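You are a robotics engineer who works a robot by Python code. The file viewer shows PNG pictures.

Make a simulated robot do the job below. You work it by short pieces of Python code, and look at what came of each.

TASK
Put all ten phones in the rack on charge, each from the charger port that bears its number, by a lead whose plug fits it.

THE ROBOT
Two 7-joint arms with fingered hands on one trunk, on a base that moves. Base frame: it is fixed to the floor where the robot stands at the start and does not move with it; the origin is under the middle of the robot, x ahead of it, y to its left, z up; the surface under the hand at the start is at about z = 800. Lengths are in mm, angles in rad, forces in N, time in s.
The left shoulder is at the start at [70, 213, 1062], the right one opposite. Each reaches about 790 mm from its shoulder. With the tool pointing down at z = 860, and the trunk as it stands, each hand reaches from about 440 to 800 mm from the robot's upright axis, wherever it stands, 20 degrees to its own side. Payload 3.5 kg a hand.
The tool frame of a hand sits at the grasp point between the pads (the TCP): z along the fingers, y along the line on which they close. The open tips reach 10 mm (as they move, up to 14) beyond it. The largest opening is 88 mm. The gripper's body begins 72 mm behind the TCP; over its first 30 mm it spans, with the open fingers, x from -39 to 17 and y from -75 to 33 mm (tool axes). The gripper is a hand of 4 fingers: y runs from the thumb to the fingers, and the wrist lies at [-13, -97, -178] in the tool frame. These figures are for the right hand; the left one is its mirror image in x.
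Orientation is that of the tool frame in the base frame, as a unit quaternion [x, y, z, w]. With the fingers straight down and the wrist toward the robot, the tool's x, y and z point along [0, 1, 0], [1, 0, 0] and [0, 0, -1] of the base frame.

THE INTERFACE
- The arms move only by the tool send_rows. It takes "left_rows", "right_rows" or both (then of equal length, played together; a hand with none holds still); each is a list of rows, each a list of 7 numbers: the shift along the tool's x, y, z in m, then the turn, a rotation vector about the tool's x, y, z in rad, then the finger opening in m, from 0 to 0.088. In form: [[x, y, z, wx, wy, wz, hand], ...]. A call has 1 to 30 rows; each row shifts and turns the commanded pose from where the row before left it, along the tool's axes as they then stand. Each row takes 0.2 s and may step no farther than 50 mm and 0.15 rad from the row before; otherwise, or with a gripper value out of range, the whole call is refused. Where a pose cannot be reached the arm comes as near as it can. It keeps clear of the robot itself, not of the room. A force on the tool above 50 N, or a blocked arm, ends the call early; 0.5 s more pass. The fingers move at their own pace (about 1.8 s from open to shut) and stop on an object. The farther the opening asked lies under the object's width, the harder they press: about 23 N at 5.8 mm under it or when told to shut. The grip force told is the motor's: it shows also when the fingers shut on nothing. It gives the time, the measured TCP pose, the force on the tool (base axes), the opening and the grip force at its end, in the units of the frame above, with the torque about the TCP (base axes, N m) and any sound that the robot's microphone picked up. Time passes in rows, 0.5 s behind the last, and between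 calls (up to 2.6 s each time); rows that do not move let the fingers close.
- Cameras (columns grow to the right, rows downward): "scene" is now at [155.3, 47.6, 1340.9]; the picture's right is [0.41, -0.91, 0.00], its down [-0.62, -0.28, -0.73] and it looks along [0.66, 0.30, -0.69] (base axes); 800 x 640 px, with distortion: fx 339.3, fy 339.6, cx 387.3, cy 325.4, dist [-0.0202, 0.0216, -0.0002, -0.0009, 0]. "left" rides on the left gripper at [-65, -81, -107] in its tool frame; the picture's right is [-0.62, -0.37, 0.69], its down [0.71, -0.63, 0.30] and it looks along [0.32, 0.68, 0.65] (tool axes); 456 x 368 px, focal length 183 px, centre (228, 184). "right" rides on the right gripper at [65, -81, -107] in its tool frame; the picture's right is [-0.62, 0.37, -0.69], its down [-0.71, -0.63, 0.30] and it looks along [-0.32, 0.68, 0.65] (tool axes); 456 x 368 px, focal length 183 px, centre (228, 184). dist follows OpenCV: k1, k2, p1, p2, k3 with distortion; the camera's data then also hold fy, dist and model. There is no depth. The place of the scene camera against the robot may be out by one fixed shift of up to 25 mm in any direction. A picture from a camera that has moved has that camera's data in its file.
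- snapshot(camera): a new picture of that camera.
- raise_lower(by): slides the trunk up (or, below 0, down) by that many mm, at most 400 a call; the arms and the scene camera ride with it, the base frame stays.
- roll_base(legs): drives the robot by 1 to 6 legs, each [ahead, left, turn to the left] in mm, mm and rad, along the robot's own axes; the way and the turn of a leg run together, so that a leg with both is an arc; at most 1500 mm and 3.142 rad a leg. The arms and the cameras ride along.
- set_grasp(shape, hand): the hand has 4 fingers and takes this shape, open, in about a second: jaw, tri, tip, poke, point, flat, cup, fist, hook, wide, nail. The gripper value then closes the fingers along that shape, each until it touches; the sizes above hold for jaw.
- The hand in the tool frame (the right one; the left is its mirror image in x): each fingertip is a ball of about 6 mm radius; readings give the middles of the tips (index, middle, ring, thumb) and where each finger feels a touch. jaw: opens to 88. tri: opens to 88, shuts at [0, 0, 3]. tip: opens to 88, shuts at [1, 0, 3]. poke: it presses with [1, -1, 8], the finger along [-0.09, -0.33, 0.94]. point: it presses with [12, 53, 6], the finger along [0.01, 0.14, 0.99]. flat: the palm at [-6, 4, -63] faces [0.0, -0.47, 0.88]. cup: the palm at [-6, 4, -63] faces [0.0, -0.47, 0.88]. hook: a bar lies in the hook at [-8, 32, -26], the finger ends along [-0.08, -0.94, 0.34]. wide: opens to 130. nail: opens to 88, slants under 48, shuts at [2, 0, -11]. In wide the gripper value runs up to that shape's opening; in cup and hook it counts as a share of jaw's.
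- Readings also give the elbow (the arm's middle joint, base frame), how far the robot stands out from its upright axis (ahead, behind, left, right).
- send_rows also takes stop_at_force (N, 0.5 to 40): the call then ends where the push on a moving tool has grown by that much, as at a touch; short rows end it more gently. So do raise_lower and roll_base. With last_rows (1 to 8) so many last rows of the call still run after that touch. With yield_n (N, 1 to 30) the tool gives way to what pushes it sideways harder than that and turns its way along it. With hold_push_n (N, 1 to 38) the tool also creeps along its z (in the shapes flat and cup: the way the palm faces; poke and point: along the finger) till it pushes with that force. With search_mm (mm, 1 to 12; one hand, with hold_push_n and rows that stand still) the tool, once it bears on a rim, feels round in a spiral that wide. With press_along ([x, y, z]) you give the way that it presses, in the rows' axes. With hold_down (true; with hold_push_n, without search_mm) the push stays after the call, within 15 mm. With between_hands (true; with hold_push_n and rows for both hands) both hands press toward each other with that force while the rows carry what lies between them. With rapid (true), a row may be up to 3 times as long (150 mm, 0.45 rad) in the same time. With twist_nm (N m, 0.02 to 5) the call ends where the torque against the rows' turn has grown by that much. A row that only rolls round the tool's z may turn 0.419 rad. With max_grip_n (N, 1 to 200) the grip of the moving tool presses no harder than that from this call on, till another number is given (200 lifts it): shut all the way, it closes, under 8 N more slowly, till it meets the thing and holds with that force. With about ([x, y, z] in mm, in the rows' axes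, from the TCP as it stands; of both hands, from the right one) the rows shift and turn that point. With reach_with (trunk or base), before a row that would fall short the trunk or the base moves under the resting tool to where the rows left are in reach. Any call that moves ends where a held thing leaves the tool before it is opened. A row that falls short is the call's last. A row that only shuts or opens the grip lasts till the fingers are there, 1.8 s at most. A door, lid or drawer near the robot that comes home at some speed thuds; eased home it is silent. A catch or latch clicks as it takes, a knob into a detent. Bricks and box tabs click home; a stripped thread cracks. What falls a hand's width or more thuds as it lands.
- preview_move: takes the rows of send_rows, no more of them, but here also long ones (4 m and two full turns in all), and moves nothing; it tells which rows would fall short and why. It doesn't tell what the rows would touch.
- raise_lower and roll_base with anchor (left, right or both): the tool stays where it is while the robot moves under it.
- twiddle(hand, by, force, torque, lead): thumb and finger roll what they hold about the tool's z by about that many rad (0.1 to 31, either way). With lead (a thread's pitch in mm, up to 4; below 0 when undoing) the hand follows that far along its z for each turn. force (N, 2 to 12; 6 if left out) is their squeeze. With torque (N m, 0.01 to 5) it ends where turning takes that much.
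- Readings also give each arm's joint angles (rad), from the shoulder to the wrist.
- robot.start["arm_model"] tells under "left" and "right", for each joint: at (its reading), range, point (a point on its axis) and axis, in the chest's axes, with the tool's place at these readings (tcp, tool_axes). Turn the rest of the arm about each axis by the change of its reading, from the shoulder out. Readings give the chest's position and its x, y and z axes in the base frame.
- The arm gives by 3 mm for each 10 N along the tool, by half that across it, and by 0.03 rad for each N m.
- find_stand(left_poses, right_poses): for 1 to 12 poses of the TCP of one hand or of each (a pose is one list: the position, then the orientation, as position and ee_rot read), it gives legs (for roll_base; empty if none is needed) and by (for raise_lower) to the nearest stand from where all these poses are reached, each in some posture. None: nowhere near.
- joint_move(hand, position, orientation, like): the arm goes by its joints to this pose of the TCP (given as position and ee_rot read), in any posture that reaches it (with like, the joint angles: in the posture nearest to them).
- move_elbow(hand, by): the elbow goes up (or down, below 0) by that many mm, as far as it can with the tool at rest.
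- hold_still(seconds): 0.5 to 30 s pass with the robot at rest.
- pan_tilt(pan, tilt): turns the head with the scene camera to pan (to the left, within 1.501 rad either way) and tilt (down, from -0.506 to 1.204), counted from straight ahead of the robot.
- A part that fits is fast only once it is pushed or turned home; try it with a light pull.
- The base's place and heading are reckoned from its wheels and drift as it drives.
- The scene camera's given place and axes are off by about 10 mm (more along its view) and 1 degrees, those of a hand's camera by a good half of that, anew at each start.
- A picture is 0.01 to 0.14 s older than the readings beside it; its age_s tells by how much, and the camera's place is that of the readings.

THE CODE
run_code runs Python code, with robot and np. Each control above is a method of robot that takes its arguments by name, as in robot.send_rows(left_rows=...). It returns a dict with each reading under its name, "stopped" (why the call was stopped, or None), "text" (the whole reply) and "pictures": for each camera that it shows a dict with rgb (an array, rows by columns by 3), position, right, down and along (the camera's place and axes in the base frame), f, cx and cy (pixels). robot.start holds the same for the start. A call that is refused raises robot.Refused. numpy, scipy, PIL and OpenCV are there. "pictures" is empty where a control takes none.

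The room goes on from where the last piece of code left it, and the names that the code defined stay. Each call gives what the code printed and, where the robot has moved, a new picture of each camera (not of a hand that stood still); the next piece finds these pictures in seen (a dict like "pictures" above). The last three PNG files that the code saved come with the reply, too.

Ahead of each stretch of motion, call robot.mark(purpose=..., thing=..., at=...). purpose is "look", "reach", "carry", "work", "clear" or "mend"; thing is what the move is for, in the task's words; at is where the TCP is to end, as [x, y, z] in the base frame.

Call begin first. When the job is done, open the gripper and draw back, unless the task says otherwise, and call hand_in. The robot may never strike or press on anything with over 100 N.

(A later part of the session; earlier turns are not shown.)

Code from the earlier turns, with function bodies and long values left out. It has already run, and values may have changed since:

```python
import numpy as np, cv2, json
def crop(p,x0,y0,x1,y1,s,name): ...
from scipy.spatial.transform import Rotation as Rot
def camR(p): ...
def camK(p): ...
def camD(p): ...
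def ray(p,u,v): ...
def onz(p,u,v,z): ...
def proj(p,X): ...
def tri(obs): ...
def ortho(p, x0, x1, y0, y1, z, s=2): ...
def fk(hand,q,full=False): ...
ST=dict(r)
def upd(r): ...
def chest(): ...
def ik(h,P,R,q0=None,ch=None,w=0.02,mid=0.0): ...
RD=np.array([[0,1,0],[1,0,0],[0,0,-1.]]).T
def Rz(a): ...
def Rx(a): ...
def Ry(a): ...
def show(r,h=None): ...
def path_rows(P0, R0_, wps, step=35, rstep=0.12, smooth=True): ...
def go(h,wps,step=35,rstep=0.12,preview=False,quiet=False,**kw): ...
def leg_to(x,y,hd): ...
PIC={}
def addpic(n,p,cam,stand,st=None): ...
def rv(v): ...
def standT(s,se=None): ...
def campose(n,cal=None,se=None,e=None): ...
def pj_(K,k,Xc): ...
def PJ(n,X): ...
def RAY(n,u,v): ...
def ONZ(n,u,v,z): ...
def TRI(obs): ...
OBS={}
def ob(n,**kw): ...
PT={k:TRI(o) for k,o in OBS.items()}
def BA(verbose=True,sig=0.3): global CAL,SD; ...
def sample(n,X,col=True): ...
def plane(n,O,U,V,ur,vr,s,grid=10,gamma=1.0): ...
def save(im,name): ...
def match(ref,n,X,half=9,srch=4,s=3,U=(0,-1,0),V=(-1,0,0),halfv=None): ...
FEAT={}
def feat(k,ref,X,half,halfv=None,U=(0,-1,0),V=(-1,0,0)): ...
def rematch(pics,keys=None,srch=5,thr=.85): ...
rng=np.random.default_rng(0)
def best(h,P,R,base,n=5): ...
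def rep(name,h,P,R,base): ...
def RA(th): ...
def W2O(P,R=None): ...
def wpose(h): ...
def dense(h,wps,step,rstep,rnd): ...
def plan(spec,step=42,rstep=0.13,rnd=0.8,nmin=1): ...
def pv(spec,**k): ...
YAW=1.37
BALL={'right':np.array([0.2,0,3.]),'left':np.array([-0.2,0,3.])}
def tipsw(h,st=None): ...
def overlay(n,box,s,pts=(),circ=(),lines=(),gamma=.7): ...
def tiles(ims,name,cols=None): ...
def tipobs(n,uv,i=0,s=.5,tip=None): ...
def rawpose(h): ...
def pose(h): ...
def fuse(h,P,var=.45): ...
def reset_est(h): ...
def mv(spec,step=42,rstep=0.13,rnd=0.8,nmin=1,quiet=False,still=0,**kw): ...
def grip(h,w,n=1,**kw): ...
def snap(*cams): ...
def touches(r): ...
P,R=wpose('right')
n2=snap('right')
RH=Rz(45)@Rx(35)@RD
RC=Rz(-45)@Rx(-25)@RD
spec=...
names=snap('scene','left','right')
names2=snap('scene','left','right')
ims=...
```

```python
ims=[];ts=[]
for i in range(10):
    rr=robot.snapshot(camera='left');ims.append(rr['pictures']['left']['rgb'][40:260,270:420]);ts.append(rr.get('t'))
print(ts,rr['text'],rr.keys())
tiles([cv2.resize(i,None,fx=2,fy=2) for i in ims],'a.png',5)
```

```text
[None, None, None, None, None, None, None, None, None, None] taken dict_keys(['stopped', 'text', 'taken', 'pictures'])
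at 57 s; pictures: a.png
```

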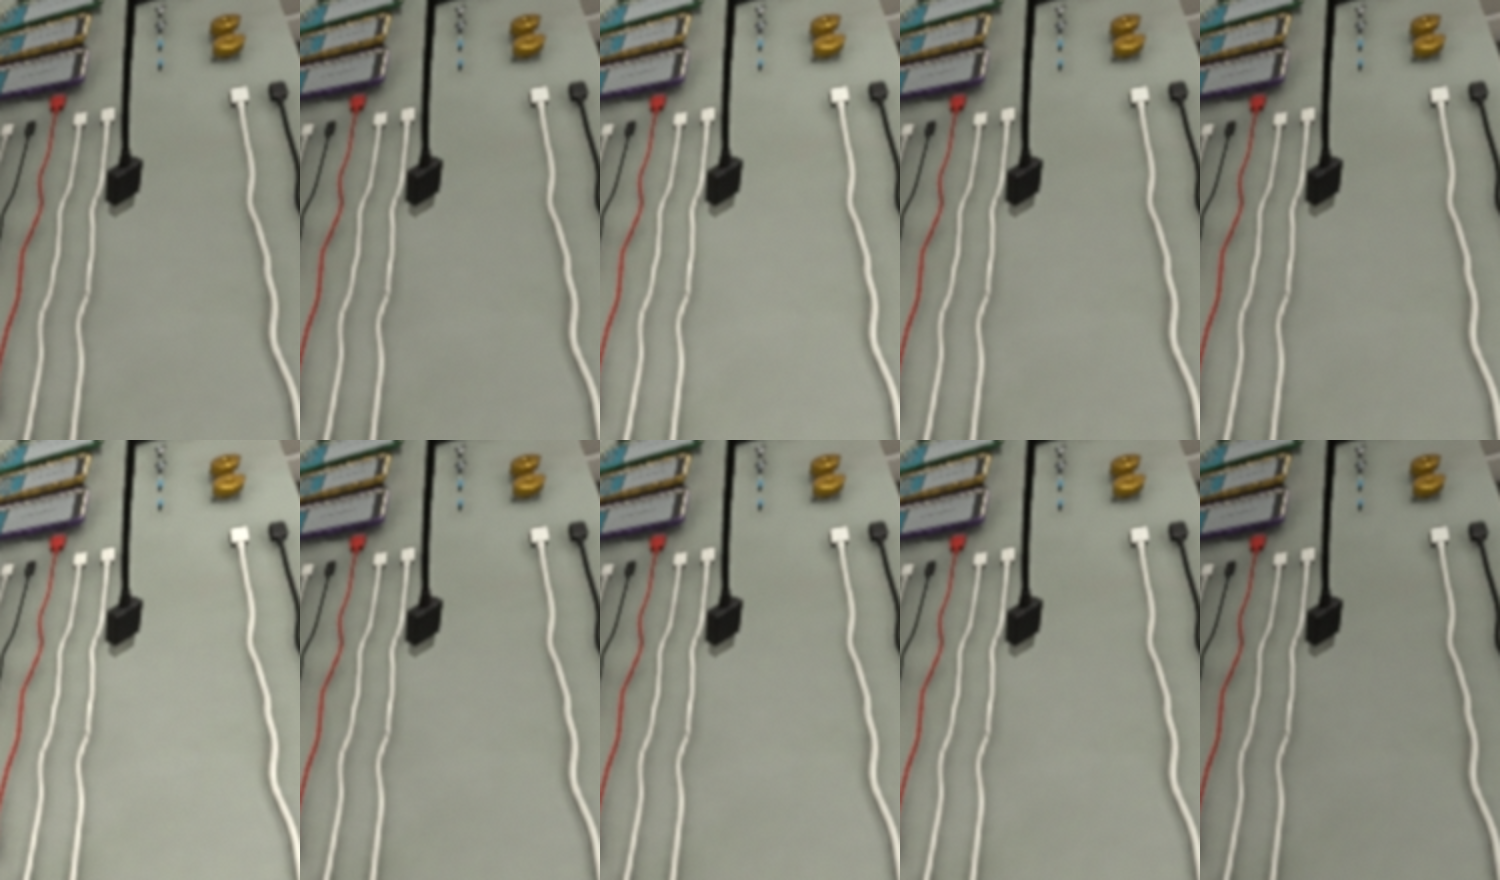

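```python
import time
from scipy.optimize import minimize
from scipy.ndimage import map_coordinates
DIM={'A':dict(L=20,W=16,T=7.5,l=9,w=12,t=4.5),'C':dict(L=20,W=12,T=6.5,l=6.5,w=8.3,t=2.5),'M':dict(L=19,W=11,T=6.5,l=5.5,w=6.9,t=1.9),'P':dict(L=20,W=8,T=8,l=7,w=3,t=3)}
# plug frame: columns (width, thickness, axis toward the tip); origin at the body's front face
def box_edges(lo,hi,c,skipz=None):
    out=[];lo=np.array(lo,float);hi=np.array(hi,float)
    for ax in range(3):
        b,d=[k for k in range(3) if k!=ax]
        for sb in(0,1):
            for sd in(0,1):
                p=lo.copy();p[b]=(lo,hi)[sb][b];p[d]=(lo,hi)[sd][d];q=p.copy();q[ax]=hi[ax]
                v1=(c[b]-p[b])*(2*sb-1)>0;v2=(c[d]-p[d])*(2*sd-1)>0
                if v1 or v2: out.append((p,q,v1!=v2))
    return out
def hits(c,X,lo,hi):
    d=X-c;d=np.where(np.abs(d)<1e-9,1e-9,d);t0=(np.array(lo)-c)/d;t1=(np.array(hi)-c)/d
    tn=np.minimum(t0,t1).max(1);tf=np.maximum(t0,t1).min(1);return (tn<tf)&(tn<1-2e-3)&(tf>0)
def cyl_edges(r0,r1,z0,z1,c,ends=(1,1)):
    a=np.array([-c[1],c[0],0.]);a/=np.linalg.norm(a);b=np.array([c[0],c[1],0.]);b/=np.linalg.norm(b);Z=np.array([0,0,1.])
    out=[(s*a*r0+Z*z0,s*a*r1+Z*z1,True) for s in(1,-1)]
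    for e,z,r_,sg in((ends[0],z0,r0,-1),(ends[1],z1,r1,1)):
        if not e: continue
        vis=(c[2]-z)*sg>0;th=np.linspace(0,np.pi,4)
        for side in([1,-1] if vis else [1]):
            for t0,t1 in zip(th[:-1],th[1:]): out.append((r_*(np.cos(t0)*a+side*np.sin(t0)*b)+Z*z,r_*(np.cos(t1)*a+side*np.sin(t1)*b)+Z*z,not(vis and side==1)))
    return out
def plug_edges(kind,c,D=None):
    D=D or DIM[kind];bl,bh=(-D['W']/2,-D['T']/2,-D['L']),(D['W']/2,D['T']/2,0)
    if kind=='P': E=[(*e,0) for e in cyl_edges(D['W']/2,D['W']/2,-D['L'],0,c)]+[(*e,1) for e in cyl_edges(D['w']/2,D['w']/2,0,D['l'],c,(0,1))]
    else: E=[(*e,0) for e in box_edges(bl,bh,c)]+[(*e,1) for e in box_edges((-D['w']/2,-D['t']/2,0),(D['w']/2,D['t']/2,D['l']),c) if max(e[0][2],e[1][2])>0]
    E+=[(*e,2) for e in cyl_edges(1.9,2.5,-D['L']-8,-D['L']-.5,c,(0,0))]
    return E,bl,bh
def plug_pts(kind,c,D=None,m=5):
    E,bl,bh=plug_edges(kind,c,D);s=np.linspace(.18,.82,m)[:,None]
    X=np.concatenate([p+(q-p)*s for p,q,_,_ in E]);Tn=np.concatenate([np.tile((q-p)/np.linalg.norm(q-p),(m,1)) for p,q,_,_ in E])
    w=np.repeat([np.linalg.norm(q-p)/m*(1 if sil else .4) for p,q,sil,_ in E],m);part=np.repeat([e[3] for e in E],m)
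    sc=.8 if kind=='P' else 1
    w[(part>0)&hits(c,X,np.array(bl)*[sc,sc,1],np.array(bh)*[sc,sc,1])]=0
    return X,Tn,w,np.repeat(np.arange(len(E)),m)
def occ_caps(n):
    caps=[]
    for h,(P,R) in PIC[n].get('hands',{}).items():
        st=PIC[n]['st'];tp=np.array(st[h+'_fingertips']);sx=1 if h=='right' else -1;nail=st[h+'_shape']=='nail'
        d1=tp[0]+([1*sx,12,-6] if nail else [1.5*sx,8,-10]);d2=tp[3]+([0,-13,-5] if nail else [0,-4,-10])
        for a,b,r_ in[(tp[0],d1,6),(d1,np.array([6*sx,33,-24]),7),(tp[3],d2,7),(d2,np.array([5*sx,-24,-32]),8.5),(np.array([7*sx,-22,-38]),np.array([4*sx,-18,-65]),14)]: caps.append((P+R@a,P+R@b,r_))
    return caps
def occluded(n,X):
    R,t=campose(n);o=np.zeros(len(X),bool);d=X-t;L=np.linalg.norm(d,axis=1);d=d/L[:,None]
    for a,b,r_ in occ_caps(n):
        for s in np.linspace(0,1,6):
            v=a+(b-a)*s-t;al=d@v;o|=(np.linalg.norm(v-al[:,None]*d,axis=1)<r_+.3)&(al<L+2)
    return o
def grads(n,sg):
    k=('gr',sg)
    if k not in PIC[n]:
        I=cv2.GaussianBlur(np.sqrt(PIC[n]['p']['rgb'].astype(np.float32)+6),(0,0),sg)
        I=cv2.resize(I,None,fx=3,fy=3,interpolation=cv2.INTER_CUBIC)
        PIC[n][k]=np.concatenate([cv2.Sobel(I,cv2.CV_32F,1,0)*3/8,cv2.Sobel(I,cv2.CV_32F,0,1)*3/8],2)
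    return PIC[n][k]
def escore(n,kind,O,Rp,sg,D=None,cp=None,mask=None):
    R,t=cp or campose(n);X,Tn,w,ei=plug_pts(kind,Rp.T@(t-O),D);Xw=O+X@Rp.T
    if mask is not None: w=w*~mask(Xw)
    K,Dd=PIC[n]['K'],PIC[n]['D'];uv=pj_(K,Dd,(Xw-t)@R);tg=pj_(K,Dd,(Xw+Tn@Rp.T-t)@R)-uv
    G=grads(n,sg);g=cv2.remap(G[...,:3],(uv[:,:1]*3-.5).astype(np.float32),(uv[:,1:]*3-.5).astype(np.float32),cv2.INTER_LINEAR)[:,0]
    h=cv2.remap(G[...,3:],(uv[:,:1]*3-.5).astype(np.float32),(uv[:,1:]*3-.5).astype(np.float32),cv2.INTER_LINEAR)[:,0]
    ln=np.linalg.norm(tg,axis=1)+1e-9;gn=np.linalg.norm(g*tg[:,1:]-h*tg[:,:1],axis=1)/ln*sg
    return float((w*ln*np.tanh(gn/1.5)).sum())
def fitplug(views,kind,O,Rp,sp=(2,2,2),sr=(8,8,8),sgs=(1.6,.7),tries=1,free=(),lam=.5):
    O=np.array(O,float);s=np.r_[sp,np.radians(sr),[.6]*len(free)];cps={n:campose(n) for n in views};masks={}
    for n in views:
        caps=occ_caps(n);t=cps[n][1]
        if caps:
            V=np.array([a+(b-a)*u-t for a,b,_ in caps for u in np.linspace(0,1,5)]);rr=np.repeat([c[2] for c in caps],5)
            def mk(X,V=V,rr=rr,t=t):
                d=X-t;L=np.linalg.norm(d,axis=1);al=(d/L[:,None])@V.T
                return (((V*V).sum(1)-al*al<rr*rr)&(al<L[:,None]+2)&(al>0)).any(1)
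            masks[n]=mk
    def un(x):
        v=x*s;D=dict(DIM[kind]);D.update({k:D[k]+v[6+i] for i,k in enumerate(free)});return O+Rp@v[:3],Rp@rv(v[3:6]),D
    bestx=None
    for k in range(tries):
        x=np.zeros(len(s)) if k==0 else rng.normal(size=len(s))*.7
        for sg in sgs:
            def f(x):
                o,r_,D=un(x);return -sum(escore(n,kind,o,r_,sg,D,cps[n],masks.get(n)) for n in views)+lam*(x@x)
            res=minimize(f,x,method='Nelder-Mead',options=dict(initial_simplex=np.r_[[x],x+np.eye(len(s))*.4*sg/1.6],maxfev=350+100*len(free),xatol=.01,fatol=.01));x=res.x
        if bestx is None or res.fun<bestx[0]: bestx=(res.fun,x)
    o,r_,D=un(bestx[1]);print('fit',kind,'score %.1f'%-bestx[0],'shift',(bestx[1]*s)[:3],'turn',np.degrees((bestx[1]*s)[3:6]),{k:round(D[k],2) for k in free});return o,r_,D
def drawplug(n,kind,O,Rp,D=None,size=420,span=26,extra=(),gamma=.6):
    R,t=campose(n);c=PJ(n,O+Rp@[0,0,-7]);hp=max(8,int(span*PIC[n]['K'][0,0]/max(20,((O-t)@R)[2])))
    E,_,_=plug_edges(kind,Rp.T@(t-O),D);x0,y0=int(c[0])-hp,int(c[1])-hp;box=(x0,y0,x0+2*hp,y0+2*hp)
    a=overlay(n,box,size/2/hp,gamma=gamma);b=overlay(n,box,size/2/hp,lines=[(O+Rp@p,O+Rp@q) for p,q,_,_ in E],circ=extra,gamma=gamma)
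    cv2.putText(a,'%s %d,%d x%.2f'%(n,x0,y0,size/2/hp),(3,14),0,.5,(255,255,0),1)
    return np.concatenate([a,b],0)
def frame(axis,width):
    a=np.array(axis,float);a/=np.linalg.norm(a);w=np.array(width,float);w-=a*(w@a);w/=np.linalg.norm(w);return np.stack([w,np.cross(a,w),a],1)
FR=frame(Rz(YAW)@[0,-1,0],[1,0,0]);FL=frame(Rz(YAW)@[0,1,0],[1,0,0])
addn=['R17','R12','R13'];rematch(['R17'],keys=[k for k in FEAT if k not in('A6','B6')],srch=3,thr=.88);BA(False)
t0=time.time();ims=[]
for kind,views,O,F in[('C',['R16','R17'],(337.3,259,803),FR),('M',['R16','R17'],(312,259,803),FR),('A',['R11','R12'],(303.5,627,803),FL)]:
    o,r_,D=fitplug(views,kind,O,F,free='LWTlwt',tries=3);print(o);ims.append(drawplug(views[1],kind,o,r_,D))
print(time.time()-t0);tiles(ims,'a.png')
```

```text
fit C score 269.1 shift [ 0.39  0.75 -0.08] turn [ 1.18  1.96 16.21] {'L': np.float64(19.24), 'W': np.float64(10.62), 'T': np.float64(5.83), 'l': np.float64(5.83), 'w': np.float64(9.29), 't': np.float64(2.9)}
[337.68 259.09 803.75]
fit M score 386.8 shift [-0.92  1.25 -0.12] turn [6.   0.78 6.27] {'L': np.float64(18.94), 'W': np.float64(10.78), 'T': np.float64(6.35), 'l': np.float64(5.63), 'w': np.float64(6.63), 't': np.float64(1.89)}
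[311.08 259.09 804.25]
fit A score 306.3 shift [-0.26 -0.09  0.47] turn [ 1.07  0.56 -3.84] {'L': np.float64(18.99), 'W': np.float64(16.11), 'T': np.float64(7.44), 'l': np.float64(9.53), 'w': np.float64(11.83), 't': np.float64(4.65)}
[303.23 627.46 803.09]
574.3900241851807
at 57 s; pictures: a.png
```

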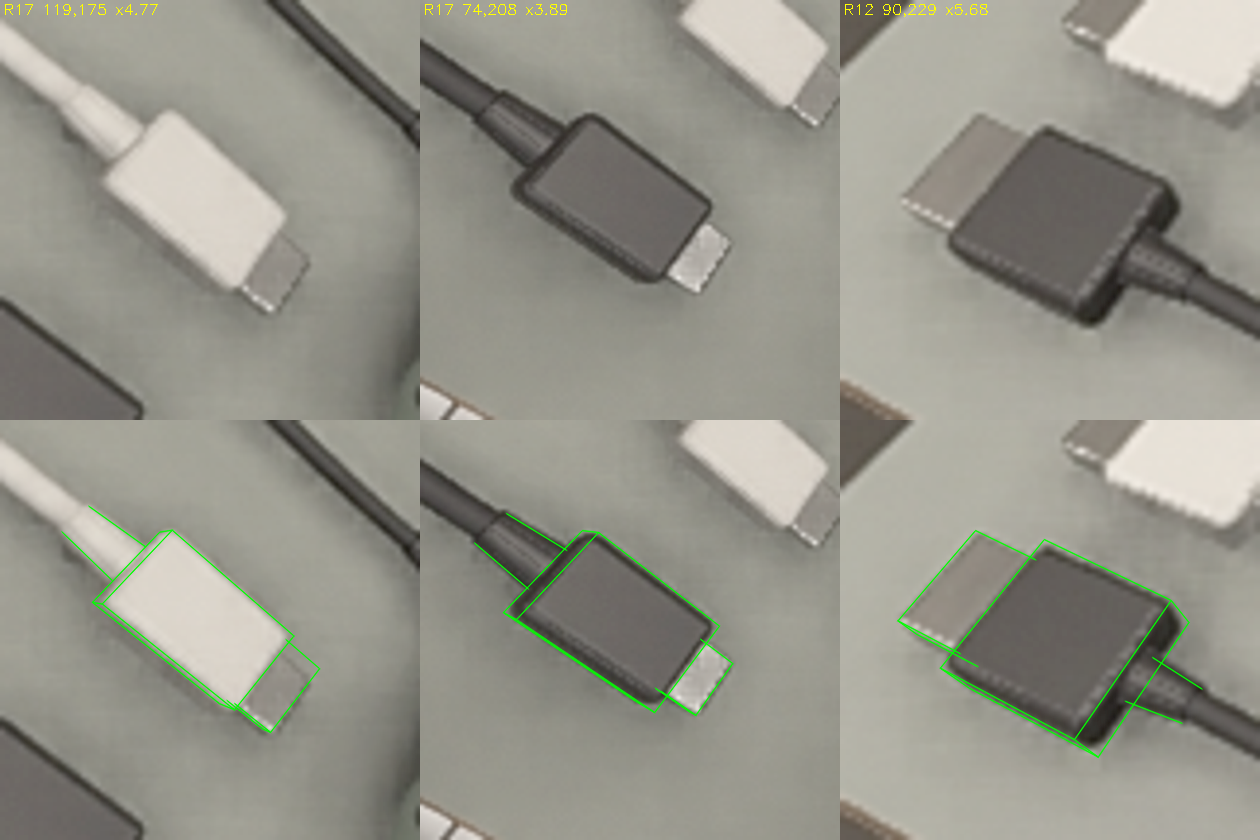

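```python
cv2.setNumThreads(1)
DIM={'A':dict(L=19.6,W=15.8,T=7.5,l=9.2,w=12,t=4.5),'C':dict(L=19.6,W=11.8,T=6.2,l=6.5,w=8.3,t=2.5),'M':dict(L=19,W=10.8,T=6.2,l=5.6,w=6.8,t=1.9),'P':dict(L=20,W=8,T=8,l=7,w=3,t=3)}
def maskfn(n):
    caps=occ_caps(n);t=campose(n)[1]
    if not caps: return lambda X:np.zeros(len(X),bool)
    V=np.array([a+(b-a)*u-t for a,b,_ in caps for u in np.linspace(0,1,5)]);rr=np.repeat([c[2] for c in caps],5)
    def mk(X):
        d=X-t;L=np.linalg.norm(d,axis=1);al=(d/L[:,None])@V.T
        return (((V*V).sum(1)-al*al<rr*rr)&(al<L[:,None]+2)&(al>0)).any(1)
    return mk
def gr2(n,sg):
    k=('g2',sg)
    if k not in PIC[n]:
        I=cv2.GaussianBlur(np.sqrt(PIC[n]['p']['rgb'].astype(np.float32)+6),(0,0),sg);I=cv2.resize(I,None,fx=2,fy=2,interpolation=cv2.INTER_CUBIC)
        PIC[n][k]=(cv2.Sobel(I,cv2.CV_32F,1,0)/4,cv2.Sobel(I,cv2.CV_32F,0,1)/4)
    return PIC[n][k]
def fitplug(views,kind,O,Rp,sp=(2,2,2),sr=(8,8,8),sgs=(1.8,1.8,1.8,1.1,1.1,1.1,.7,.7,.7,.7,.7),N=300,lam=1.,piv=(0,0,-8),wts=None):
    O=np.array(O,float);s=np.r_[sp,np.radians(sr)];piv=np.array(piv,float);cps={n:campose(n) for n in views};mk={n:maskfn(n) for n in views}
    def un(x):
        v=np.atleast_2d(x)*s;Rr=Rp@Rot.from_rotvec(v[:,3:]).as_matrix();return O+(piv+v[:,:3])@Rp.T-Rr@piv,Rr
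    mu=np.zeros(6);C=np.eye(6)*.8
    for sg in sgs:
        x=rng.multivariate_normal(mu,C,N);x[0]=mu;Os,Rs=un(x);sc=-lam*(x*x).sum(1)
        for vi,n in enumerate(views):
            R,t=cps[n];X,Tn,w,_=plug_pts(kind,Rs[0].T@(t-Os[0]));w=w*~mk[n](Os[0]+X@Rs[0].T);k=w>0;X,Tn,w=X[k],Tn[k],w[k]
            if not len(X): continue
            K,Dd=PIC[n]['K'],PIC[n]['D'];M=R.T@Rs;Xc=X@M.transpose(0,2,1)+((Os-t)@R)[:,None]
            uv=pj_(K,Dd,Xc);tg=pj_(K,Dd,Xc+Tn@M.transpose(0,2,1))-uv;gx,gy=gr2(n,sg)
            mx=(uv[...,0]*2-.5).astype(np.float32);my=(uv[...,1]*2-.5).astype(np.float32);ln=np.linalg.norm(tg,axis=2)+1e-9
            gn=np.linalg.norm(cv2.remap(gx,mx,my,cv2.INTER_LINEAR)*tg[...,1:]-cv2.remap(gy,mx,my,cv2.INTER_LINEAR)*tg[...,:1],axis=2)/ln*np.hypot(sg,1. if n[0]=='L' else .4)
            sc+=(w*ln[0]*np.tanh(gn/2)).sum(1)*(wts[vi] if wts else 1)
        i=np.argsort(-sc)[:N//10];ww=np.log(len(i)+.5)-np.log(np.arange(1,len(i)+1));ww/=ww.sum()
        d=x[i]-mu;mu=ww@x[i];C=.25*C+.75*(d.T*ww)@d+1e-4*np.eye(6)
    for n in views:
        for k in [k for k in PIC[n] if isinstance(k,tuple)]: del PIC[n][k]
    o,r_=un(mu);print('fit',kind,'score %.1f'%sc.max(),'shift',(mu*s)[:3],'turn',np.degrees((mu*s)[3:]));return o[0],r_[0]
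for n in list(PIC):
    for k in [k for k in PIC[n] if isinstance(k,tuple)]: del PIC[n][k]
t0=time.time()
rematch(names2,keys=[k for k in FEAT if k not in('A6','B6')],srch=4,thr=.88);print(time.time()-t0);BA(False);print(time.time()-t0)
tiles([overlay('S15',(302,350,352,400),9,gamma=.6),overlay('L16',(305,105,355,155),9,gamma=.6),overlay('R21',(135,250,185,300),9,gamma=.6)],'a.png')
```

```text
1.3608732223510742
1.9307291507720947
at 57 s; pictures: a.png
```

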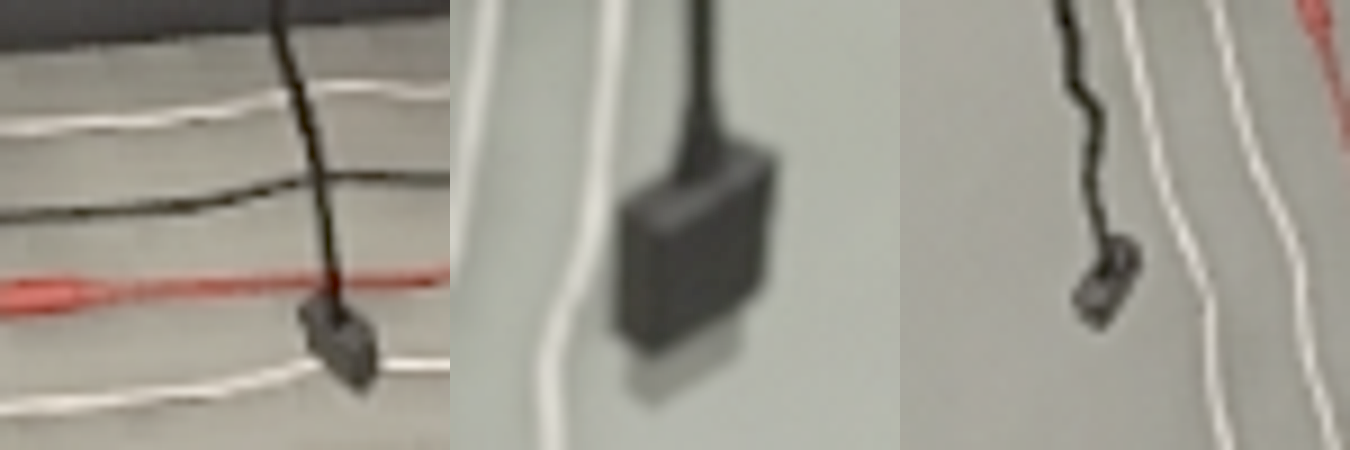

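```python
o_={'S15':(302+340/9,350+345/9),'L16':(305+247/9,105+248/9),'R21':(135+208/9,250+282/9)}
Cc=TRI(o_);print(Cc,[PJ(n,Cc)-o_[n] for n in o_])
F=frame([0,0,-1],[1,1,0]);t0=time.time()
OA,FA=fitplug(names2,'A',Cc+[0,0,-10],F,sr=(6,6,15));print(time.time()-t0,OA,FA.T)
tiles([drawplug(n,'A',OA,FA) for n in names2],'a.png')
```

```text
[413.94 495.19 909.89] [array([ 0.76, -0.23]), array([0.14, 0.43]), array([-0.22, -0.57])]
fit A score 176.8 shift [ 0.66  0.32 -0.92] turn [ -0.95   0.87 -11.02]
2.2429537773132324 [414.81 495.44 900.81] [[ 0.56  0.83  0.01]
 [ 0.83 -0.56  0.02]
 [ 0.02  0.   -1.  ]]
at 57 s; pictures: a.png
```

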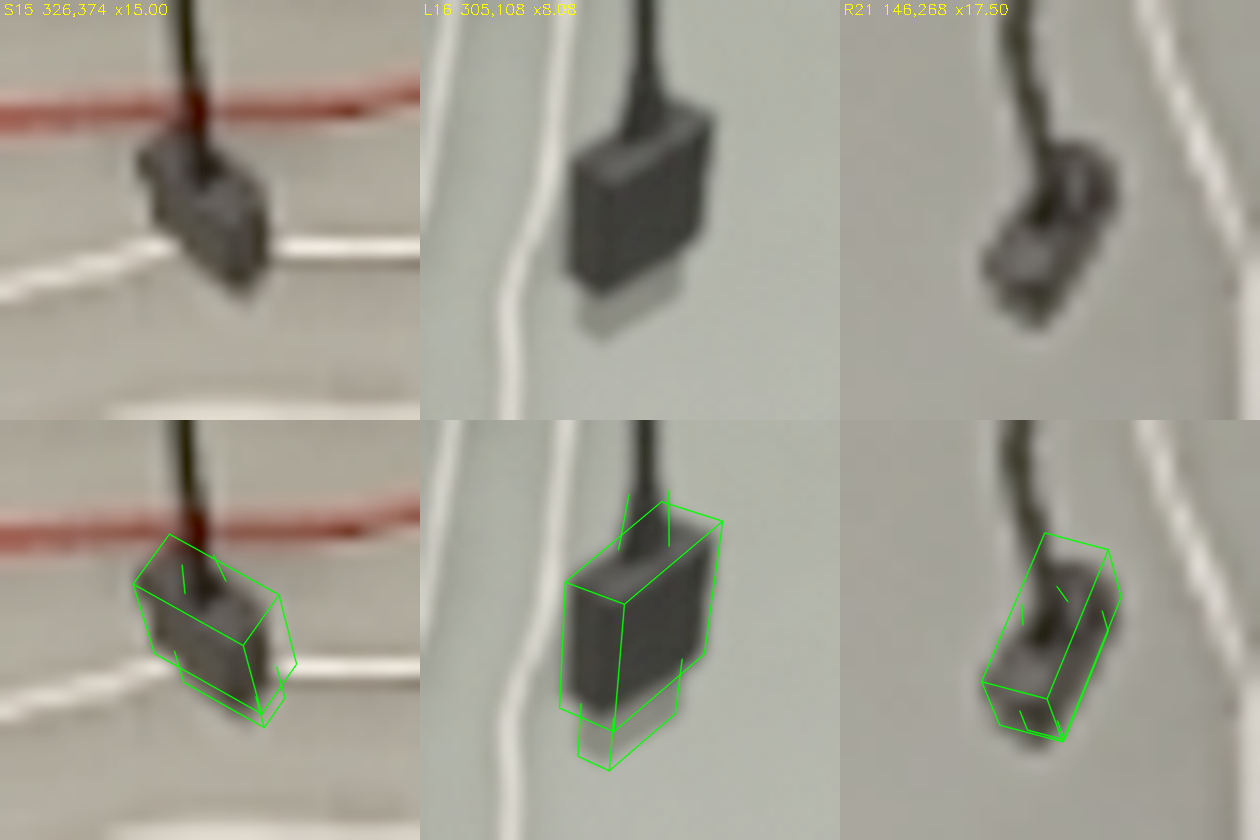

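```python
def rbox_edges(lo,hi,c,rad):
    lo=np.array(lo,float)+rad;hi=np.array(hi,float)-rad;mid=(lo+hi)/2;out=[]
    for p,q,sil in box_edges(lo,hi,c):
        e=(q-p)/np.linalg.norm(q-p);m=(p+q)/2;o=np.sign(np.round(m-mid,6));o/=np.linalg.norm(o)
        if sil:
            nn=np.cross(e,c-m);nn/=np.linalg.norm(nn);o=nn*np.sign(nn@o)
        out.append((p+o*rad,q+o*rad,sil))
    return out
def plug_edges(kind,c,D=None):
    D=D or DIM[kind];bl,bh=np.array((-D['W']/2,-D['T']/2,-D['L'])),np.array((D['W']/2,D['T']/2,0))
    if kind=='P': E=[(*e,0) for e in cyl_edges(D['W']/2,D['W']/2,-D['L'],0,c)]+[(*e,1) for e in cyl_edges(D['w']/2,D['w']/2,0,D['l'],c,(0,1))]
    else: E=[(*e,0) for e in rbox_edges(bl,bh,c,D.get('r',1.3))]+[(*e,1) for e in rbox_edges((-D['w']/2,-D['t']/2,-.4),(D['w']/2,D['t']/2,D['l']),c,.4) if max(e[0][2],e[1][2])>1]
    E+=[(*e,2) for e in cyl_edges(1.9,2.5,-D['L']-8,-D['L']-.5,c,(0,0))]
    return E,bl+.3,bh-.3
DIM['A'].update(L=19.8,W=15.8,T=7.2)
OA,FA=fitplug(names2,'A',Cc+[0,0,-10],F,sr=(6,6,15));print(OA,FA.T)
ims=[drawplug(n,'A',OA,FA,size=360) for n in names2]
o,r_=fitplug(['R11','R12'],'A',(303.5,627,803),FL,sr=(1,1,1));print(o);ims.append(drawplug('R12','A',o,r_,size=360))
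tiles(ims,'a.png')
```

```text
fit A score 157.7 shift [ 0.7   0.19 -0.78] turn [ -1.03   0.23 -10.01]
[414.7  495.48 900.67] [[ 0.57  0.82  0.  ]
 [ 0.82 -0.57  0.02]
 [ 0.02 -0.01 -1.  ]]
fit A score 232.3 shift [-0.69 -0.7   0.83] turn [-0.14  0.71  0.34]
[302.89 627.81 803.68]
at 57 s; pictures: a.png
```

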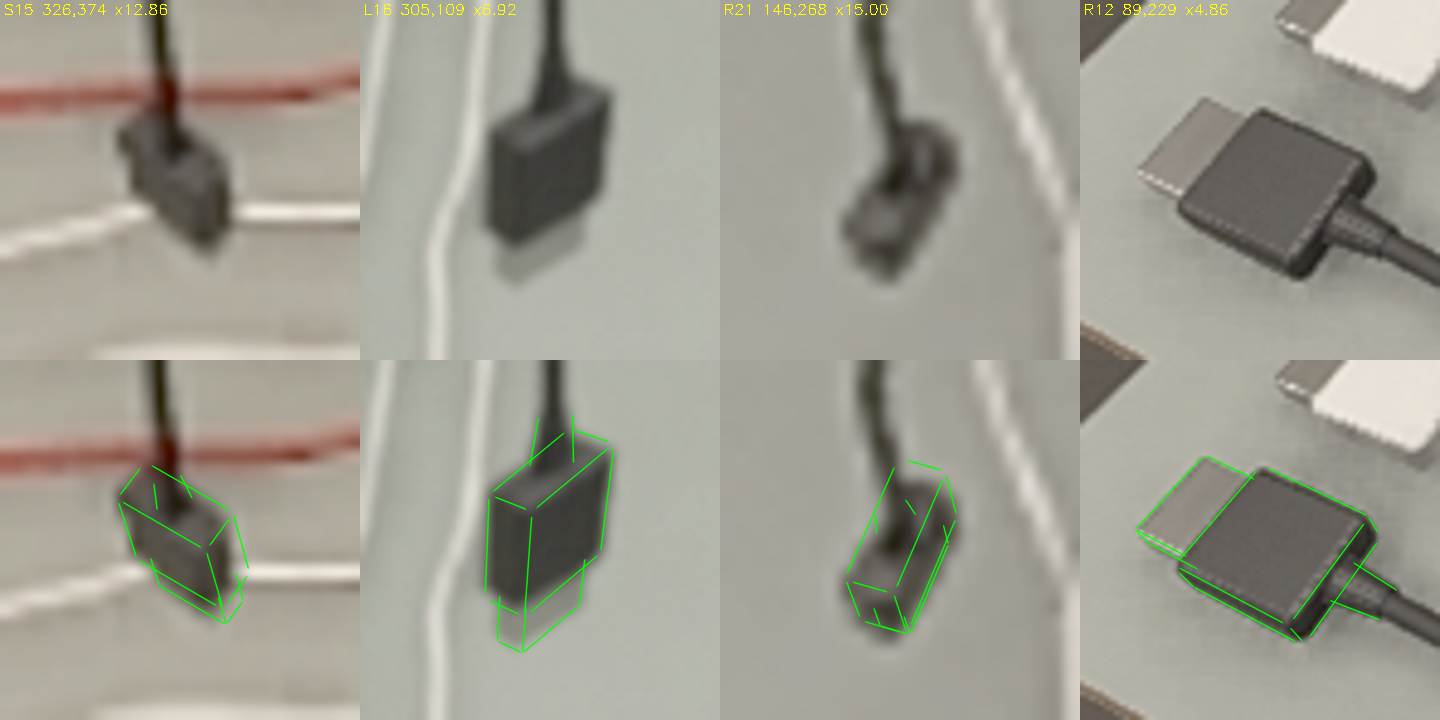

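```python
def recv_R(F,th,h='left',face=True,hint=(1,0,0)):
    # tool frame for a pinch on plug frame F; the cord passes the index side
    a=F[:,2];y=F[:,1] if face else F[:,0];y=y*np.sign(y@np.array(hint))
    R=np.stack([np.cross(y,a),y,a],1)
    return R@Ry(-th if h=='left' else th)
print(recv_R(frame([0,0,-1],[0,1,0]),27)-Rx(-27)@RD)
FA=frame([0,0,-1],Rz(51)@[1,0,0]);RC=recv_R(FA,28)
G=OA-15*FA[:,2];Pc=G-RC@BALL['left'];back=np.array([-RC[0,2],-RC[1,2],0]);back/=np.linalg.norm(back);print(G,back)
spec={'left':[(Pc+back*70,RC,32),(Pc+back*22,RC,30)]};pv(spec)
robot.mark(purpose="reach",thing="hanging charger plug of the black lead",at=list(Pc))
r=mv(spec,step=30);names=snap('left','scene','right')
DYN=['A6','B6']
def reg(names,srch=4,ba=True):
    rematch(names,keys=[k for k in FEAT if k not in DYN],srch=srch,thr=.88)
    if ba: BA(False)
    print({n:(sum(n in OBS[k] for k in OBS),np.round(PIC[n]['e'],1)) for n in names})
reg(names)
OA,FA=fitplug(names,'A',OA,FA,sr=(4,4,10));print(OA,FA.T)
T=tipsw('left');tiles([drawplug(n,'A',OA,FA,extra=[(T[0],5.5),(T[3],6)],span=36) for n in names],'a.png')
```

```text
[[0. 0. 0.]
 [0. 0. 0.]
 [0. 0. 0.]]
[414.7  495.48 915.67] [0.63 0.78 0.  ]
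3 rows: ['every row is in reach']
left [430.8, 514.7, 918.7] [0.876, 0.419, -0.217, 0.103] F [-0.4, -0.2, 1.0] T [0.02, 0.05, 0.0] w 30.7 g 0.0 q [2.056, -0.033, -0.375, 1.972, -1.1, 0.127, -0.564] elb [357.8, 621.0, 1326.4]
t 58.0 stopped None ['right_touch: [[2.1, 4.1, -9.2], -, -, [1.8, -7.6, -10.8]]', "left joints allow a turn about the tool's z of: [1.745, -0.698]"]
   err [1.26 0.89 0.48] [ 0.21 -0.07  0.1 ] est [430.12 514.22 918.44]
snap ['L17', 'S16', 'R22']
{'L17': (11, array([-0.8,  0.3, -0.2, -0.7, -1. ,  0.5])), 'S16': (23, array([ 0.1, -0. , -0. ,  0.1,  0.2,  0.1])), 'R22': (9, array([ 0.1,  0.1,  0.3, -0.1,  0.3, -0.2]))}
fit A score 136.7 shift [-5.32  4.79  0.67] turn [-2.42  0.53  5.41]
[415.38 488.16 900.  ] [[ 0.7   0.71  0.01]
 [ 0.71 -0.7   0.04]
 [ 0.04 -0.02 -1.  ]]
at 58 s; pictures: scene, left, a.png
```

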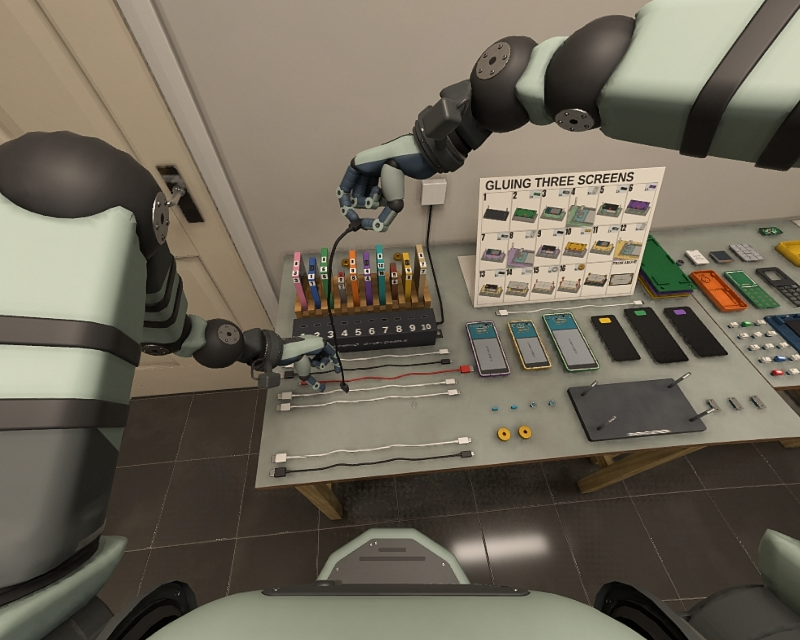

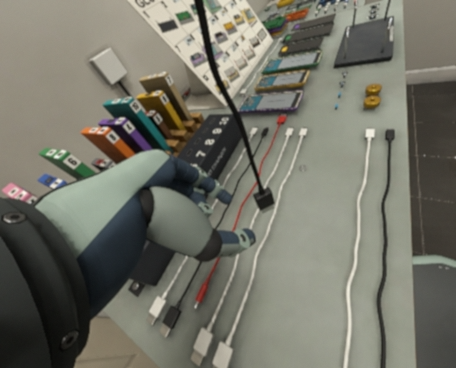

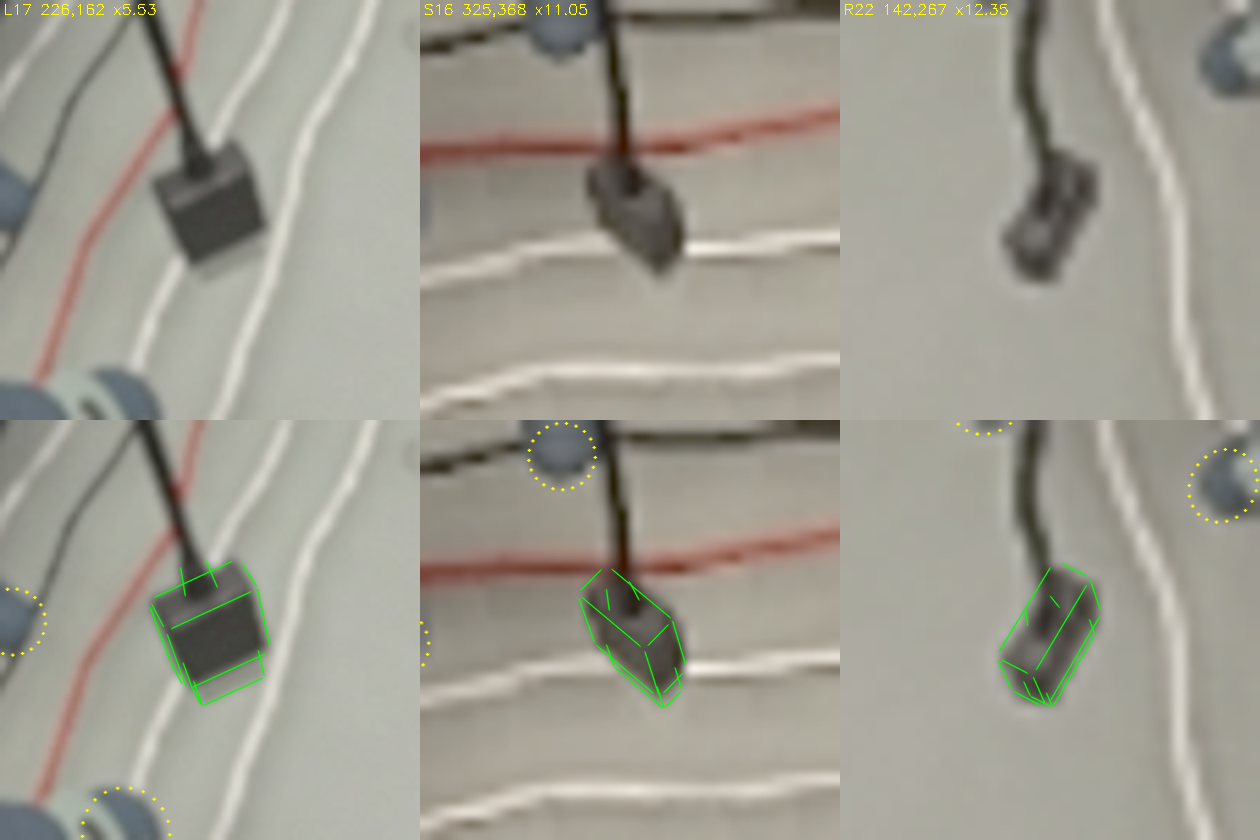

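```python
def blobpos(rgb,box,thr=70):
    x0,y0,x1,y1=box;g=cv2.cvtColor(rgb,cv2.COLOR_RGB2GRAY)[y0:y1,x0:x1]
    m=cv2.morphologyEx((g<thr).astype(np.uint8),cv2.MORPH_OPEN,np.ones((8,8),np.uint8));ys,xs=np.nonzero(m)
    return np.array([xs.mean()+x0,ys.mean()+y0]) if len(xs) else None
ims=[]
for i in range(8):
    p=robot.snapshot(camera='left')['pictures']['left'];r=upd(robot.hold_still(seconds=0.5));ims.append(cv2.resize(p['rgb'][160:250,215:305],None,fx=3.5,fy=3.5))
    print(r['t'],blobpos(p['rgb'],(235,170,300,228)))
tiles(ims,'a.png',4)
```

```text
58.6 [264.91 199.38]
59.1 [264.63 199.29]
59.6 [264.21 199.88]
60.1 [264.61 199.27]
60.6 [264.61 199.27]
61.1 [264.91 199.28]
61.6 [264.3  200.51]
62.3 [264.98 200.46]
at 62 s; pictures: scene, a.png
```

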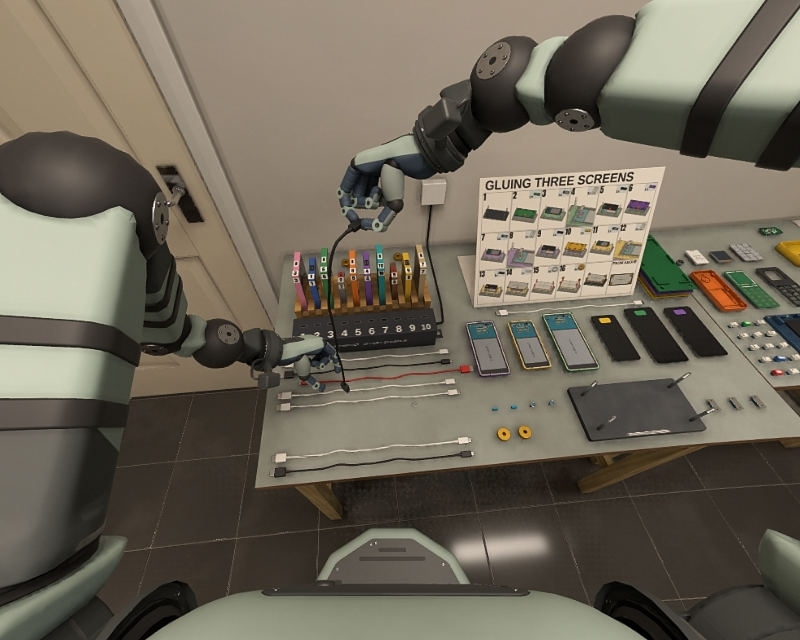

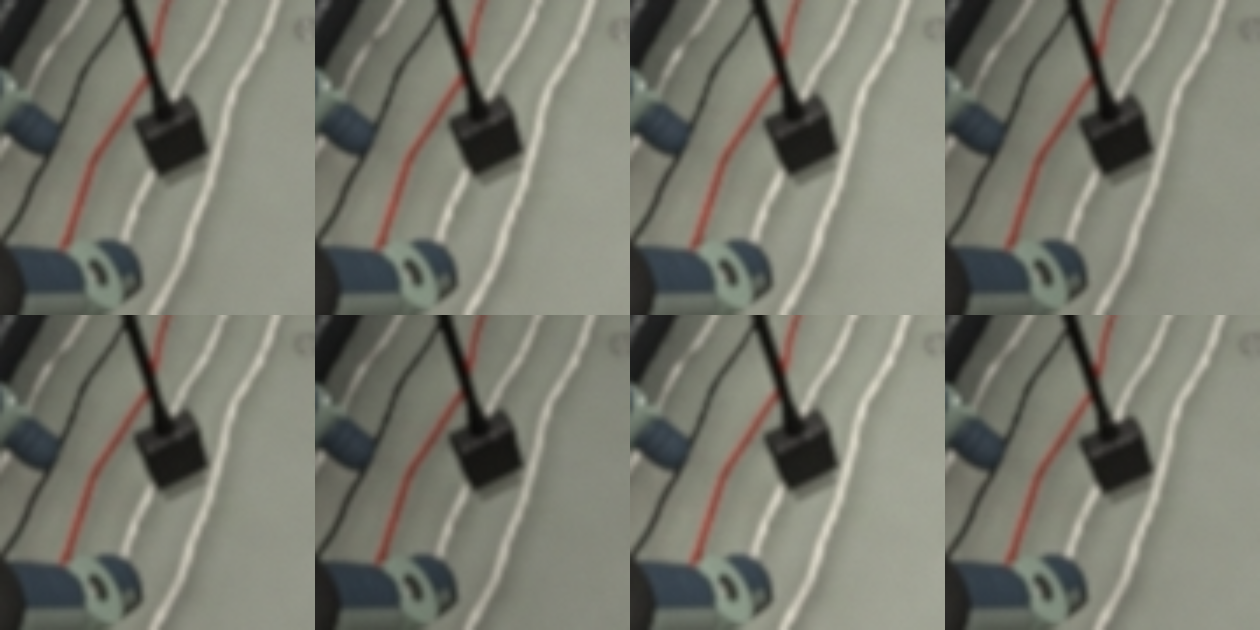

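```python
names=snap('left','scene','right');reg(names)
OA,FA=fitplug(names,'A',OA,FA,sr=(3,3,6));print(OA,FA.T)
RC=recv_R(FA,28);G=OA-14.5*FA[:,2];Pc=G-RC@BALL['left']
r=mv({'left':[(Pc,RC,16)]},step=10,nmin=3)
n0=snap('left')
r=grip('left',0,max_grip_n=200)
n1=snap('left','scene','right')
OA2,FA2=fitplug(n1,'A',OA,FA,sr=(4,4,8))
T=tipsw('left');tiles([drawplug(n0[0],'A',OA,FA,size=360)]+[drawplug(n,'A',OA2,FA2,size=360,extra=[(T[0],5.5),(T[3],6)]) for n in n1],'a.png')
def inhand(h,O,F):
    P,R=wpose(h);o=R.T@(O-P);f=R.T@F;print('in hand',h,o,'axis',f[:,2],'width',f[:,0]);return o,f
IH=inhand('left',OA2,FA2)
```

```text
snap ['L18', 'S17', 'R23']
{'L18': (10, array([-0.6,  0.2, -0.1, -0.6, -0.9,  0.1])), 'S17': (24, array([0. , 0. , 0. , 0.1, 0.2, 0. ])), 'R23': (9, array([ 0.1,  0.2,  0.1, -0.4,  0.2, -0.1]))}
fit A score 145.7 shift [0.14 1.51 3.03] turn [-0.64 -0.19  1.93]
[416.72 487.06 897.04] [[ 0.72  0.69  0.01]
 [ 0.69 -0.72  0.05]
 [ 0.04 -0.03 -1.  ]]
left [417.9, 489.0, 914.1] [0.905, 0.354, -0.208, 0.11] F [-0.4, -0.9, 0.7] T [-0.01, 0.01, 0.03] w 18.9 g 0.1 q [2.028, -0.063, -0.333, 1.96, -1.127, 0.122, -0.672] elb [356.6, 610.3, 1320.5]
t 63.4 stopped None ['right_touch: [[2.0, 4.1, -10.1], -, -, [2.2, -7.0, -10.5]]', "left joints allow a turn about the tool's z of: [1.745, -0.524]"]
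   err [0.77 0.31 0.01] [ 0.29 -0.25 -0.17] est [417.37 488.79 914.09]
snap ['L19']
left [417.8, 489.1, 914.3] [0.905, 0.354, -0.209, 0.111] F [-0.3, 0.3, 0.5] T [0.01, -0.03, 0.01] w 9.9 g 22.9 q [2.028, -0.063, -0.333, 1.962, -1.127, 0.122, -0.672] elb [356.6, 610.3, 1320.5]
t 64.5 stopped None ['left_mean force: [-0.01, -0.06, -0.06]', 'left_touch: [[-1.0, 4.7, 2.5], -, -, [0.4, -3.0, 1.0]]', 'right_mean force: [-0.1, -0.16, -0.12]', 'right_touch: [[1.5, 5.4, -10.1], -, -, [1.8, -7.3, -11.0]]', "left joints allow a turn about the tool's z of: [1.745, -0.524]"]
   tips [[-0.8, 8.2, 1.6], [7.1, -2.9, -45.6], [20.4, -5.6, -50.3], [-0.3, -5.9, 0.7]]
snap ['L20', 'S18', 'R24']
fit A score 76.9 shift [ 0.3   1.19 -0.75] turn [0.56 0.58 5.84]
in hand left [ 6.57  1.19 15.34] axis [ 0.47 -0.01  0.88] width [ 0.88  0.1  -0.47]
at 64 s; pictures: scene, left, a.png
```

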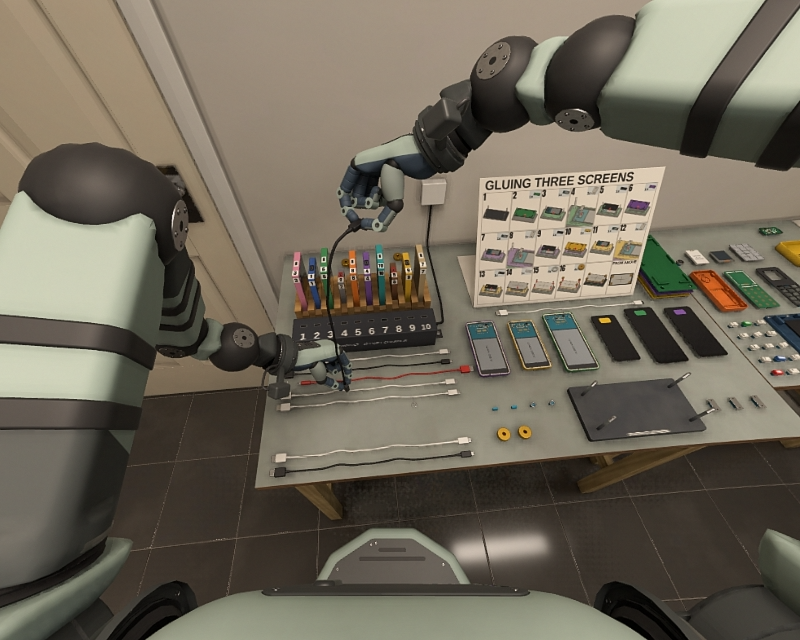

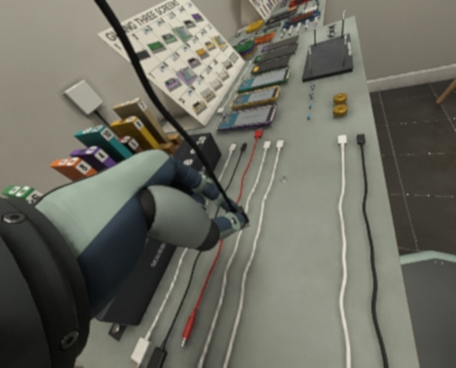

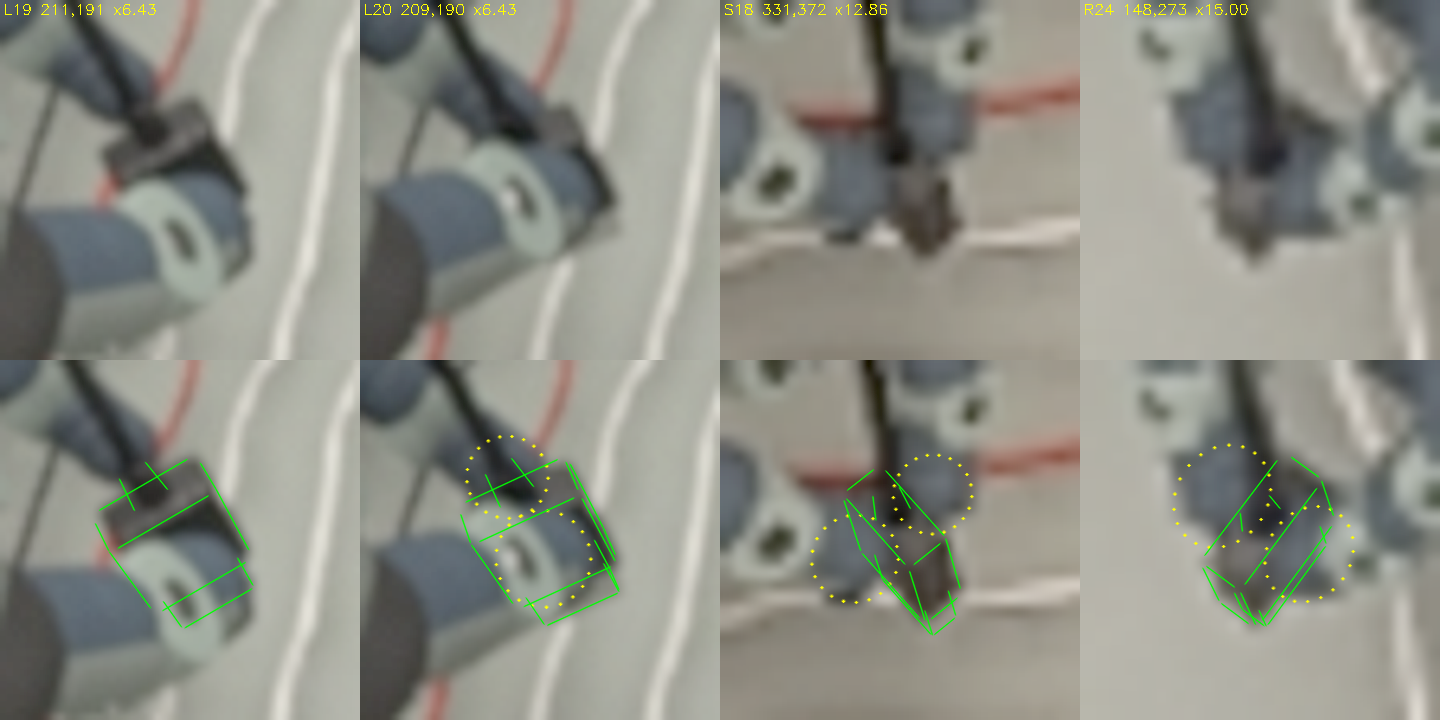

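```python
EY=Rz(YAW)@[0,1,0];EX=Rz(YAW)@[1,0,0]
def symc(n,X,hx,hy,srch=2.5,s=5):
    a=np.arange(-round((hy+srch)*s),round((hy+srch)*s)+1)/s;b=np.arange(-round((hx+srch)*s),round((hx+srch)*s)+1)/s
    G=X+a[None,:,None]*EY+b[:,None,None]*EX;uv=PJ(n,G[[0,0,-1,-1],[0,-1,0,-1]]);H,W=PIC[n]['g'].shape
    R,t=campose(n)
    if ((X-t)@R)[2]<20 or uv.min()<1 or uv[:,0].max()>W-1 or uv[:,1].max()>H-1: return None,0
    B=sample(n,G).astype(np.float32);k=int(round(srch*s));T=B[k:-k,k:-k][::-1,::-1].copy()
    C=cv2.matchTemplate(B,T,cv2.TM_CCOEFF_NORMED);j,i=np.unravel_index(C.argmax(),C.shape)
    if i in(0,C.shape[1]-1) or j in(0,C.shape[0]-1): return None,0
    di=.5*(C[j,i-1]-C[j,i+1])/(C[j,i-1]-2*C[j,i]+C[j,i+1]);dj=.5*(C[j-1,i]-C[j+1,i])/(C[j-1,i]-2*C[j,i]+C[j+1,i])
    return X+EY*(i+di-k)/s/2+EX*(j+dj-k)/s/2,float(C[j,i])
def row():
    D=np.array([PT['d%d'%i] for i in range(1,11)]);A=np.c_[np.ones(10),np.arange(10)];c=np.linalg.lstsq(A,D,rcond=None)[0];return c
c=row();print(c,np.degrees(np.arctan2(c[1,0],-c[1,1])))
offs=[]
for n in ['R2','R0','R1','S5','S11','S7','S13','L0','L11']:
    o=[]
    for i in range(10):
        X0=c[0]+c[1]*i;X,q=symc(n,X0+EX*28.3,5,9)
        if q>.8: o.append([(X-X0)@EX,(X-X0)@EY])
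    if o: print(n,len(o),np.median(o,0),np.std(o,0))
PH=['pink','blue','green','grey','orange','purple','teal','brown','yellow','beige']
for k in PH: print(k,PT[k],SD[k])
```

```text
[[565.18 584.43 862.45]
 [  0.76 -30.04   0.  ]] 1.4429323273320795
R2 7 [28.76 -0.47] [0.16 0.07]
R0 1 [28.68  0.06] [0. 0.]
R1 1 [28.92  0.69] [0. 0.]
S5 7 [28.72 -0.09] [0.19 0.3 ]
S11 8 [28.74 -0.38] [0.28 0.43]
S7 4 [28.67 -0.27] [0.24 0.23]
S13 7 [28.6  -0.62] [0.16 0.45]
L0 6 [29.06 -0.33] [0.17 0.58]
L11 8 [29.  -0.8] [0.18 0.2 ]
pink [686.44 587.22 964.14] [1.53 0.98 1.29]
blue [687.18 557.26 947.71] [4.26 1.67 3.57]
green [687.32 526.92 970.35] [1.17 0.64 1.05]
grey [688.91 496.93 920.46] [1.42 0.66 1.46]
orange [689.08 467.33 958.61] [0.95 0.55 0.91]
purple [689.46 436.65 953.29] [3.01 1.76 2.42]
teal [690.13 406.95 969.01] [1.65 0.87 1.41]
brown [691.93 377.51 923.49] [1.47 0.92 1.43]
yellow [690.68 346.52 945.54] [1.3  0.85 1.24]
beige [691.8  316.5  963.45] [0.97 0.7  0.9 ]
at 64 s; pictures: none, as the robot has not moved
```

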